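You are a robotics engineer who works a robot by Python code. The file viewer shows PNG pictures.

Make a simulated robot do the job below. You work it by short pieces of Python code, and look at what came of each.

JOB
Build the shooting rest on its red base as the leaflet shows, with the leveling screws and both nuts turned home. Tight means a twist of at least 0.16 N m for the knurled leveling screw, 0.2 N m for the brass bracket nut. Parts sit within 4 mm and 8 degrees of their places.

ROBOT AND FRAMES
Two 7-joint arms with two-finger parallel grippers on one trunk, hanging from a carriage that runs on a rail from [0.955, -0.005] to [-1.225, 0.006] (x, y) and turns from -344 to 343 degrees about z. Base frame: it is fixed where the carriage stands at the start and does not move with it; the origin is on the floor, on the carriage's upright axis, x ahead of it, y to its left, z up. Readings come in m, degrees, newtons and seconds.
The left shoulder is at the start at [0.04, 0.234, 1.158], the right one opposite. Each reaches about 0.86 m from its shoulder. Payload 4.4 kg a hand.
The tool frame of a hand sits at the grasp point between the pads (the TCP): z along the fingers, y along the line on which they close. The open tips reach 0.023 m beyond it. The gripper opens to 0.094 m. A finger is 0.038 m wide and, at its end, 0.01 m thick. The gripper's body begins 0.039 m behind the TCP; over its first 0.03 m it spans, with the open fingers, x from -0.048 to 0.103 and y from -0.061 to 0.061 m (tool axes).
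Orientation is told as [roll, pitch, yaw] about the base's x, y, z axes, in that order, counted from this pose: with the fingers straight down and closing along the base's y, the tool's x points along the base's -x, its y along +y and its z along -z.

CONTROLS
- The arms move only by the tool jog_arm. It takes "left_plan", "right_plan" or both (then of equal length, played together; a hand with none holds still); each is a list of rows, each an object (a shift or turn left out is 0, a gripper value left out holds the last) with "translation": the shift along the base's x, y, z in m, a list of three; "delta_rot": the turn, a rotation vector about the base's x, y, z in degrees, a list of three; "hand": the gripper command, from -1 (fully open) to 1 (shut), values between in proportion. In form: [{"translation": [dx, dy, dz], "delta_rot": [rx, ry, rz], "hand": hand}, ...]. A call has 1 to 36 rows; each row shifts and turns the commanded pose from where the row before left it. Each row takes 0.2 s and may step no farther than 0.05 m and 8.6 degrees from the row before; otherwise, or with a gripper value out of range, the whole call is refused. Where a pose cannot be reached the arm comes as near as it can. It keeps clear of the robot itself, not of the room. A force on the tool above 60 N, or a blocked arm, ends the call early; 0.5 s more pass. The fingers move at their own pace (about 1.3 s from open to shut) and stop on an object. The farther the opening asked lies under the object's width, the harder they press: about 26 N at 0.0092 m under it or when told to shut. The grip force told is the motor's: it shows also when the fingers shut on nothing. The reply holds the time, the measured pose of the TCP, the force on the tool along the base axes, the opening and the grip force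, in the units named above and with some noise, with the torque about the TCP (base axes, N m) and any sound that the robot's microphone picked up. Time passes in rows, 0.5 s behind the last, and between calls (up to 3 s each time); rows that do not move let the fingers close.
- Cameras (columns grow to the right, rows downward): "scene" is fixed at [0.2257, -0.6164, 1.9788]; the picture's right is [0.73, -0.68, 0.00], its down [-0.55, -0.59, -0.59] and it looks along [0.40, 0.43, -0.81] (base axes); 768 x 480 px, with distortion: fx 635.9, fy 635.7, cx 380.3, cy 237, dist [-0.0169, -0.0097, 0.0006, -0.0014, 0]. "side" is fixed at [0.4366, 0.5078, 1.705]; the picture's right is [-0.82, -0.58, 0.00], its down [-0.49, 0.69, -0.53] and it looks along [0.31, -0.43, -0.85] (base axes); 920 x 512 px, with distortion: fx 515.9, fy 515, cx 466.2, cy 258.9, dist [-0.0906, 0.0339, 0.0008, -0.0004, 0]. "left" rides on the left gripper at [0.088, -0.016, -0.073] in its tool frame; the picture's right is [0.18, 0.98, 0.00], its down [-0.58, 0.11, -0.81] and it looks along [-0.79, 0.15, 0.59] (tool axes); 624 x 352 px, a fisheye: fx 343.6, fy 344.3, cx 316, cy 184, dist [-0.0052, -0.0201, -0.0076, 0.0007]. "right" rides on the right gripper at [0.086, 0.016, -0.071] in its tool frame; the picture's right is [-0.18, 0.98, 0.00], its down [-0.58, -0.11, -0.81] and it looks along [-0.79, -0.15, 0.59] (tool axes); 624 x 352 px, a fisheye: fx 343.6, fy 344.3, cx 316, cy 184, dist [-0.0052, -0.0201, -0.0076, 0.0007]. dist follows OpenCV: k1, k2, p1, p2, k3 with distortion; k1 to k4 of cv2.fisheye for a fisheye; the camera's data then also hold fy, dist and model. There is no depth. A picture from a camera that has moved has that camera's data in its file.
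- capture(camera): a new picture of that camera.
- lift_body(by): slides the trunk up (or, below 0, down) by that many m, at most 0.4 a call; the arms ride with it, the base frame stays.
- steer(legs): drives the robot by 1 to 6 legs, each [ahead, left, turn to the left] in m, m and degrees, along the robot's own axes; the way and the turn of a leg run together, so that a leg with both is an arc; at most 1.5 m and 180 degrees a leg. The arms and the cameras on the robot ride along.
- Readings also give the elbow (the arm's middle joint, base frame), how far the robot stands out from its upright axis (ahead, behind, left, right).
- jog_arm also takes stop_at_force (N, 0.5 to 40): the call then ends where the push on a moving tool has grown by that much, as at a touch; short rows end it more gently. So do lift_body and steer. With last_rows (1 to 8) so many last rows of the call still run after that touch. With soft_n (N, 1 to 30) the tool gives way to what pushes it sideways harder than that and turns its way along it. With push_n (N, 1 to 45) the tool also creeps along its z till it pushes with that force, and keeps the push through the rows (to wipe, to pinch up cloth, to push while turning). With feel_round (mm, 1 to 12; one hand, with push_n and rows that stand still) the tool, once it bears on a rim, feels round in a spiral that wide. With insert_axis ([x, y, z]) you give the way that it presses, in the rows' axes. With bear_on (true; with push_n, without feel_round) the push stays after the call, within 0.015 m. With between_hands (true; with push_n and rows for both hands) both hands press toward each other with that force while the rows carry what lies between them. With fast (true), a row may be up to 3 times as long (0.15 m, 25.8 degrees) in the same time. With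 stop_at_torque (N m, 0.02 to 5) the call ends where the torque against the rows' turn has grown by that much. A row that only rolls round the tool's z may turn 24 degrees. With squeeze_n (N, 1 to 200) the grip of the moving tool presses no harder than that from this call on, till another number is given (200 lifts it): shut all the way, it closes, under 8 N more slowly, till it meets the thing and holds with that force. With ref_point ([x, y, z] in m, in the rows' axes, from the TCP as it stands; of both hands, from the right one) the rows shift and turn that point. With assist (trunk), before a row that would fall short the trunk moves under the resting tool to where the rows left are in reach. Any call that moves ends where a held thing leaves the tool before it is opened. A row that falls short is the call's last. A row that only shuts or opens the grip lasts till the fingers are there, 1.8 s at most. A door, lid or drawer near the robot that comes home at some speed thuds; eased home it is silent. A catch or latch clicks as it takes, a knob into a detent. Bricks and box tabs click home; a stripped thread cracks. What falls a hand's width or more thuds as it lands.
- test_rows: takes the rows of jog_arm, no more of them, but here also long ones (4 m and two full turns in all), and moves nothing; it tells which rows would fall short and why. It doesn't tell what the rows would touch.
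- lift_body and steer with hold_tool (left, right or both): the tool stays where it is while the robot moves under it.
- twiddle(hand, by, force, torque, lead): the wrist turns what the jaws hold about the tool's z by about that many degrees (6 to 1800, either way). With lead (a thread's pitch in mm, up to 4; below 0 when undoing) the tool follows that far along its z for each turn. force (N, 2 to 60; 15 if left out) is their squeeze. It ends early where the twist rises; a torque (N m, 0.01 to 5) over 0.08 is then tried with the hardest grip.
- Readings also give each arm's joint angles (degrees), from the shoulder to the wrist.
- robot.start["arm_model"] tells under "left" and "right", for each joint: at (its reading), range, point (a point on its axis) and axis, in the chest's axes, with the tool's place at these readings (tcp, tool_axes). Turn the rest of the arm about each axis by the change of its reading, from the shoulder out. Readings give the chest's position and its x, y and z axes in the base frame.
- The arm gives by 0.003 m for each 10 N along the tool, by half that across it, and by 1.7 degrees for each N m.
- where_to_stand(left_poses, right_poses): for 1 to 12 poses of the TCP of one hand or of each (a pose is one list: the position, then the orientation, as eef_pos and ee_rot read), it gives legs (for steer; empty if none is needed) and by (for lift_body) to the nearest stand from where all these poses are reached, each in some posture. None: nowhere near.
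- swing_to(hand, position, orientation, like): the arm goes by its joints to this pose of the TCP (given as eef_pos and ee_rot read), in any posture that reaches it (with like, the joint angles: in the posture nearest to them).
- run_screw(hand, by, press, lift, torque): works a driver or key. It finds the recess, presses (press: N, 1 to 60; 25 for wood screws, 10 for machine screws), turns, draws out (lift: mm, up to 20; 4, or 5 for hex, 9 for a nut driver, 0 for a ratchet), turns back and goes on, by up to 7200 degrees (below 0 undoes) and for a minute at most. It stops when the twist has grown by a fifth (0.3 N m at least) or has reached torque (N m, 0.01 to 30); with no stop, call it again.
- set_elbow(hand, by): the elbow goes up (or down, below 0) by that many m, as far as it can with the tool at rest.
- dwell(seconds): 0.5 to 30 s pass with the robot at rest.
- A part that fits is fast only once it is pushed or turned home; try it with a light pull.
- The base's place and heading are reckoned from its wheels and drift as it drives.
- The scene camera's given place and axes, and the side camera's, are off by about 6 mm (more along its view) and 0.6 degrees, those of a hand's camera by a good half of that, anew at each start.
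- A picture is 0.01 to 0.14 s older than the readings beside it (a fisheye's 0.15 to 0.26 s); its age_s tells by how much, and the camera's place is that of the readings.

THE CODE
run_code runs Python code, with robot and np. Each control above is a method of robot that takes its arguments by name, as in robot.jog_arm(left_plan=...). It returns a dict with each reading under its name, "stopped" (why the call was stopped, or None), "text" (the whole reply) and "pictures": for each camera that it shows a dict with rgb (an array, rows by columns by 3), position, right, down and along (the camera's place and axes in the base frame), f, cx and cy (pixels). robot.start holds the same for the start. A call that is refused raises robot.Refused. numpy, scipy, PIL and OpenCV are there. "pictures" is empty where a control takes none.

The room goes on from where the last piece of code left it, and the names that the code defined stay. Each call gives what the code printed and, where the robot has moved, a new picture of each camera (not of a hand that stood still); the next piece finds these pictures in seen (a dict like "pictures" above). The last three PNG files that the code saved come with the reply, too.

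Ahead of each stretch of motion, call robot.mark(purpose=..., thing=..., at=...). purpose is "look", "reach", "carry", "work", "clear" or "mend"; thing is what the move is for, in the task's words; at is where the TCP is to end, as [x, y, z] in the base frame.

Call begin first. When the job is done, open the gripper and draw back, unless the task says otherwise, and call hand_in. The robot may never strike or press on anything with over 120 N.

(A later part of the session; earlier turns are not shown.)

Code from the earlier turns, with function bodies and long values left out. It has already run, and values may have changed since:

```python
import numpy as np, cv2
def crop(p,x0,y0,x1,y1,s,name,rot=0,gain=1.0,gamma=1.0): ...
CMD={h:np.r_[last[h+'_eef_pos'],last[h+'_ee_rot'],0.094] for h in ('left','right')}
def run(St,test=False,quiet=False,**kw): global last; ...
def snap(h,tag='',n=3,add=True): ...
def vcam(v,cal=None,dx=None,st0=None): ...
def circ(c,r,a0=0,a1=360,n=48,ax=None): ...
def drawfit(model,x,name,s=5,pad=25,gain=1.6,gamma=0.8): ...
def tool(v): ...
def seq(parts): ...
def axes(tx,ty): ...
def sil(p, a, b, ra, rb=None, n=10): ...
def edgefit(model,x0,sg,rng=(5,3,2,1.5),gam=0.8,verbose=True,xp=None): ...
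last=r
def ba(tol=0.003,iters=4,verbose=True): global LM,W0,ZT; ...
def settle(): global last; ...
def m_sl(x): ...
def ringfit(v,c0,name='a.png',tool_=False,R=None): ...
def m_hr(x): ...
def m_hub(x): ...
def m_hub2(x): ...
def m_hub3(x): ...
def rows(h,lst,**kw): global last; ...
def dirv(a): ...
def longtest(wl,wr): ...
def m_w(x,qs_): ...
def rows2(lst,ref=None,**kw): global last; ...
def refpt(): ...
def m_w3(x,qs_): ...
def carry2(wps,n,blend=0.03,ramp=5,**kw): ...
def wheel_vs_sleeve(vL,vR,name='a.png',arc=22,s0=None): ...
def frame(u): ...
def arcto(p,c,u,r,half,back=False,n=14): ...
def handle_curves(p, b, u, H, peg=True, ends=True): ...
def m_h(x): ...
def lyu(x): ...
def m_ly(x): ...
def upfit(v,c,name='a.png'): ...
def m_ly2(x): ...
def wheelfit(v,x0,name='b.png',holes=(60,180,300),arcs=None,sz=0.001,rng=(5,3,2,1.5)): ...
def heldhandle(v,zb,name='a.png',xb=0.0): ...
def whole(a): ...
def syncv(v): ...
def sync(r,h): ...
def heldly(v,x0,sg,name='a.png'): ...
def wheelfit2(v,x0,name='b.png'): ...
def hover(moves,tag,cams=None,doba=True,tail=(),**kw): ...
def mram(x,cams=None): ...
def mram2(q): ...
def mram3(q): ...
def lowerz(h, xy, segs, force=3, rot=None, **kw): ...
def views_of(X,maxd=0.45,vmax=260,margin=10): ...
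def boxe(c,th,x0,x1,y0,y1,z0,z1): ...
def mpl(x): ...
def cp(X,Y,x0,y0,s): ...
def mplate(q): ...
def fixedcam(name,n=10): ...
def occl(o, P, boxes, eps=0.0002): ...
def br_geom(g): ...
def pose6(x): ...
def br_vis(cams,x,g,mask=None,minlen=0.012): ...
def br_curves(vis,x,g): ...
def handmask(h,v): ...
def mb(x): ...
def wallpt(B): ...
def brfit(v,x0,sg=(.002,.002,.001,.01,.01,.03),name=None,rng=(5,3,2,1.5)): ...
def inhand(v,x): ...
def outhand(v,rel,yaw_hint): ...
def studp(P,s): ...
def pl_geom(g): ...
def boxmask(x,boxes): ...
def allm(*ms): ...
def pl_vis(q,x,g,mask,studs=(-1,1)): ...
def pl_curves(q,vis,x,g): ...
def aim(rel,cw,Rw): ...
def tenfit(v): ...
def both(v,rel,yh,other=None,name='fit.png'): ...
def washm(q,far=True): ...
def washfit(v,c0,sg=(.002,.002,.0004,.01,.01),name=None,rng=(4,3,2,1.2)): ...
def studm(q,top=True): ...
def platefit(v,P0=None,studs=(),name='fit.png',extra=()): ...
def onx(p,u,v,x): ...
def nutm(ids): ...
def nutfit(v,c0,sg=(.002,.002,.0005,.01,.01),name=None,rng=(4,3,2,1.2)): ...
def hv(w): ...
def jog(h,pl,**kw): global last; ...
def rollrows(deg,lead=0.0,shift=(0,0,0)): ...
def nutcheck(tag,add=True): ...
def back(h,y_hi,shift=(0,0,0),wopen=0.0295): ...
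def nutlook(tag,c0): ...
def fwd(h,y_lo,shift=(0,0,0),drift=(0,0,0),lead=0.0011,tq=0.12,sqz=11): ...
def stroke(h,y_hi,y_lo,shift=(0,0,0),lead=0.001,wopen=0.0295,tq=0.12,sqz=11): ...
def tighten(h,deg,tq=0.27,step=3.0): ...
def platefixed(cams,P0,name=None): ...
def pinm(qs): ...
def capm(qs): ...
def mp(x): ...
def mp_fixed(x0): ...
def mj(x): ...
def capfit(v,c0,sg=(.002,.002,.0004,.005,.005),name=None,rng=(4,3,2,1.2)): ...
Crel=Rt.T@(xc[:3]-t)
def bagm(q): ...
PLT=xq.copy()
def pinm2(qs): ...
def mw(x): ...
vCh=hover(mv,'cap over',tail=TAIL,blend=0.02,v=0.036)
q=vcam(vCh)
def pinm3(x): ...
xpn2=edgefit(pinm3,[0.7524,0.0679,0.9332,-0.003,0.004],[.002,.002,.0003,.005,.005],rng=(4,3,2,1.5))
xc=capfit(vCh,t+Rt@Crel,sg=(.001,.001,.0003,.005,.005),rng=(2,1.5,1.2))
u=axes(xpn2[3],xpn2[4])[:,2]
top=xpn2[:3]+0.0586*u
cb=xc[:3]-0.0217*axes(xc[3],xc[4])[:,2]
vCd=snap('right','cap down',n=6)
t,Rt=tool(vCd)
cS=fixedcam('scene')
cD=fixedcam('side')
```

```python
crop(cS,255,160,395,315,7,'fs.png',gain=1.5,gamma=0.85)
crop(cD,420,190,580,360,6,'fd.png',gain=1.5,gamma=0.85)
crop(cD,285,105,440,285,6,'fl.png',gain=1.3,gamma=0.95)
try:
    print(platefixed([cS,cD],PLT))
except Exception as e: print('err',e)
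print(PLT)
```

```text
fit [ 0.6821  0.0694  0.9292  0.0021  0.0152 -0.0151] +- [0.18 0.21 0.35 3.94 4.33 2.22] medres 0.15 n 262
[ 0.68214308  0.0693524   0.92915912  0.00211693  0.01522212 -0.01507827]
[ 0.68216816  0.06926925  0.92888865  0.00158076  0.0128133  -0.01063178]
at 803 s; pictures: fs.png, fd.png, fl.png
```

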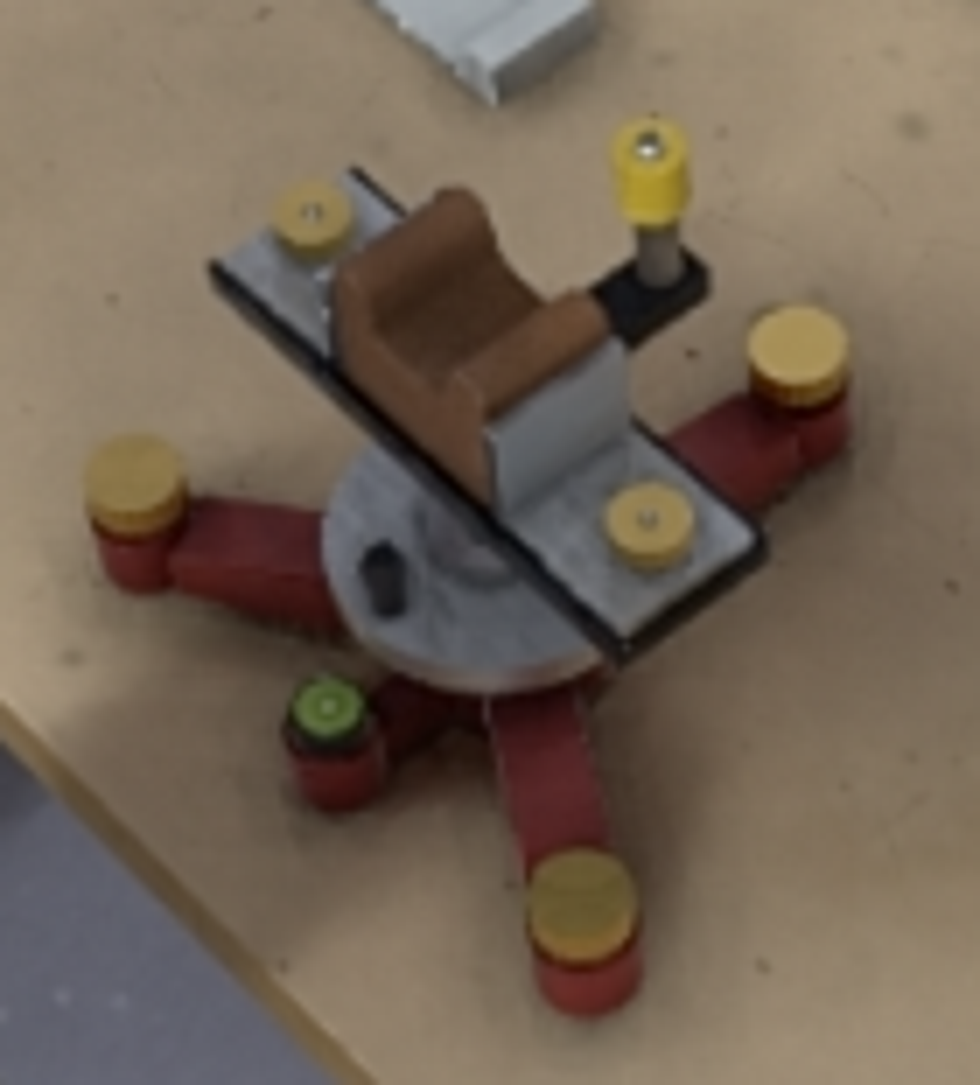

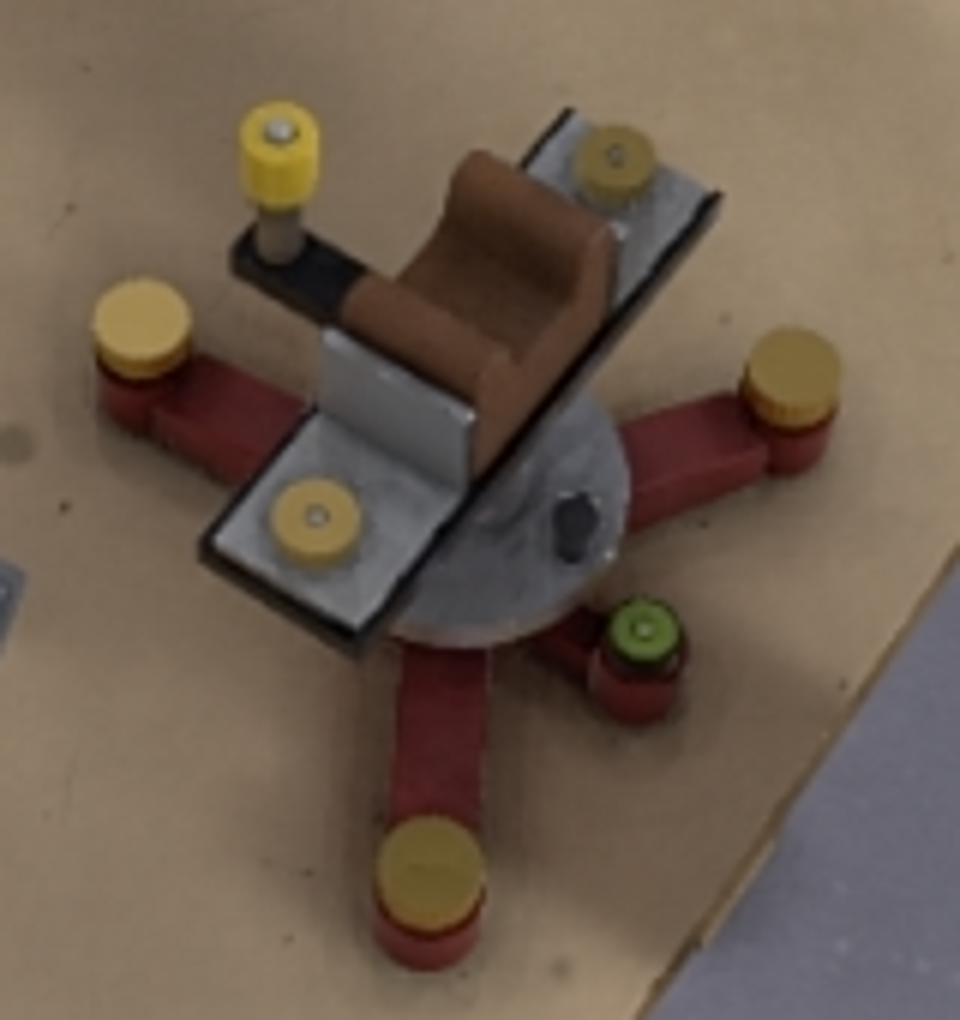

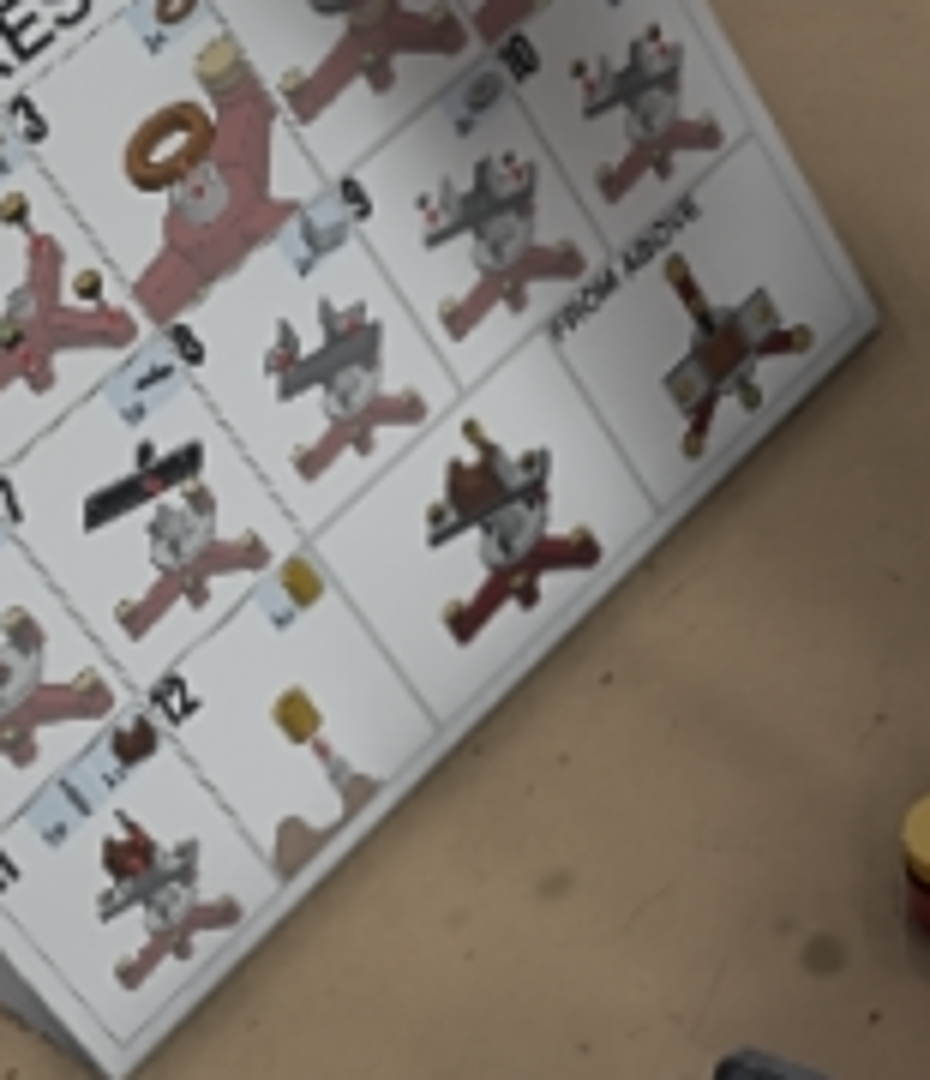

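Request:
hand_in()

```text
Handed in.
```

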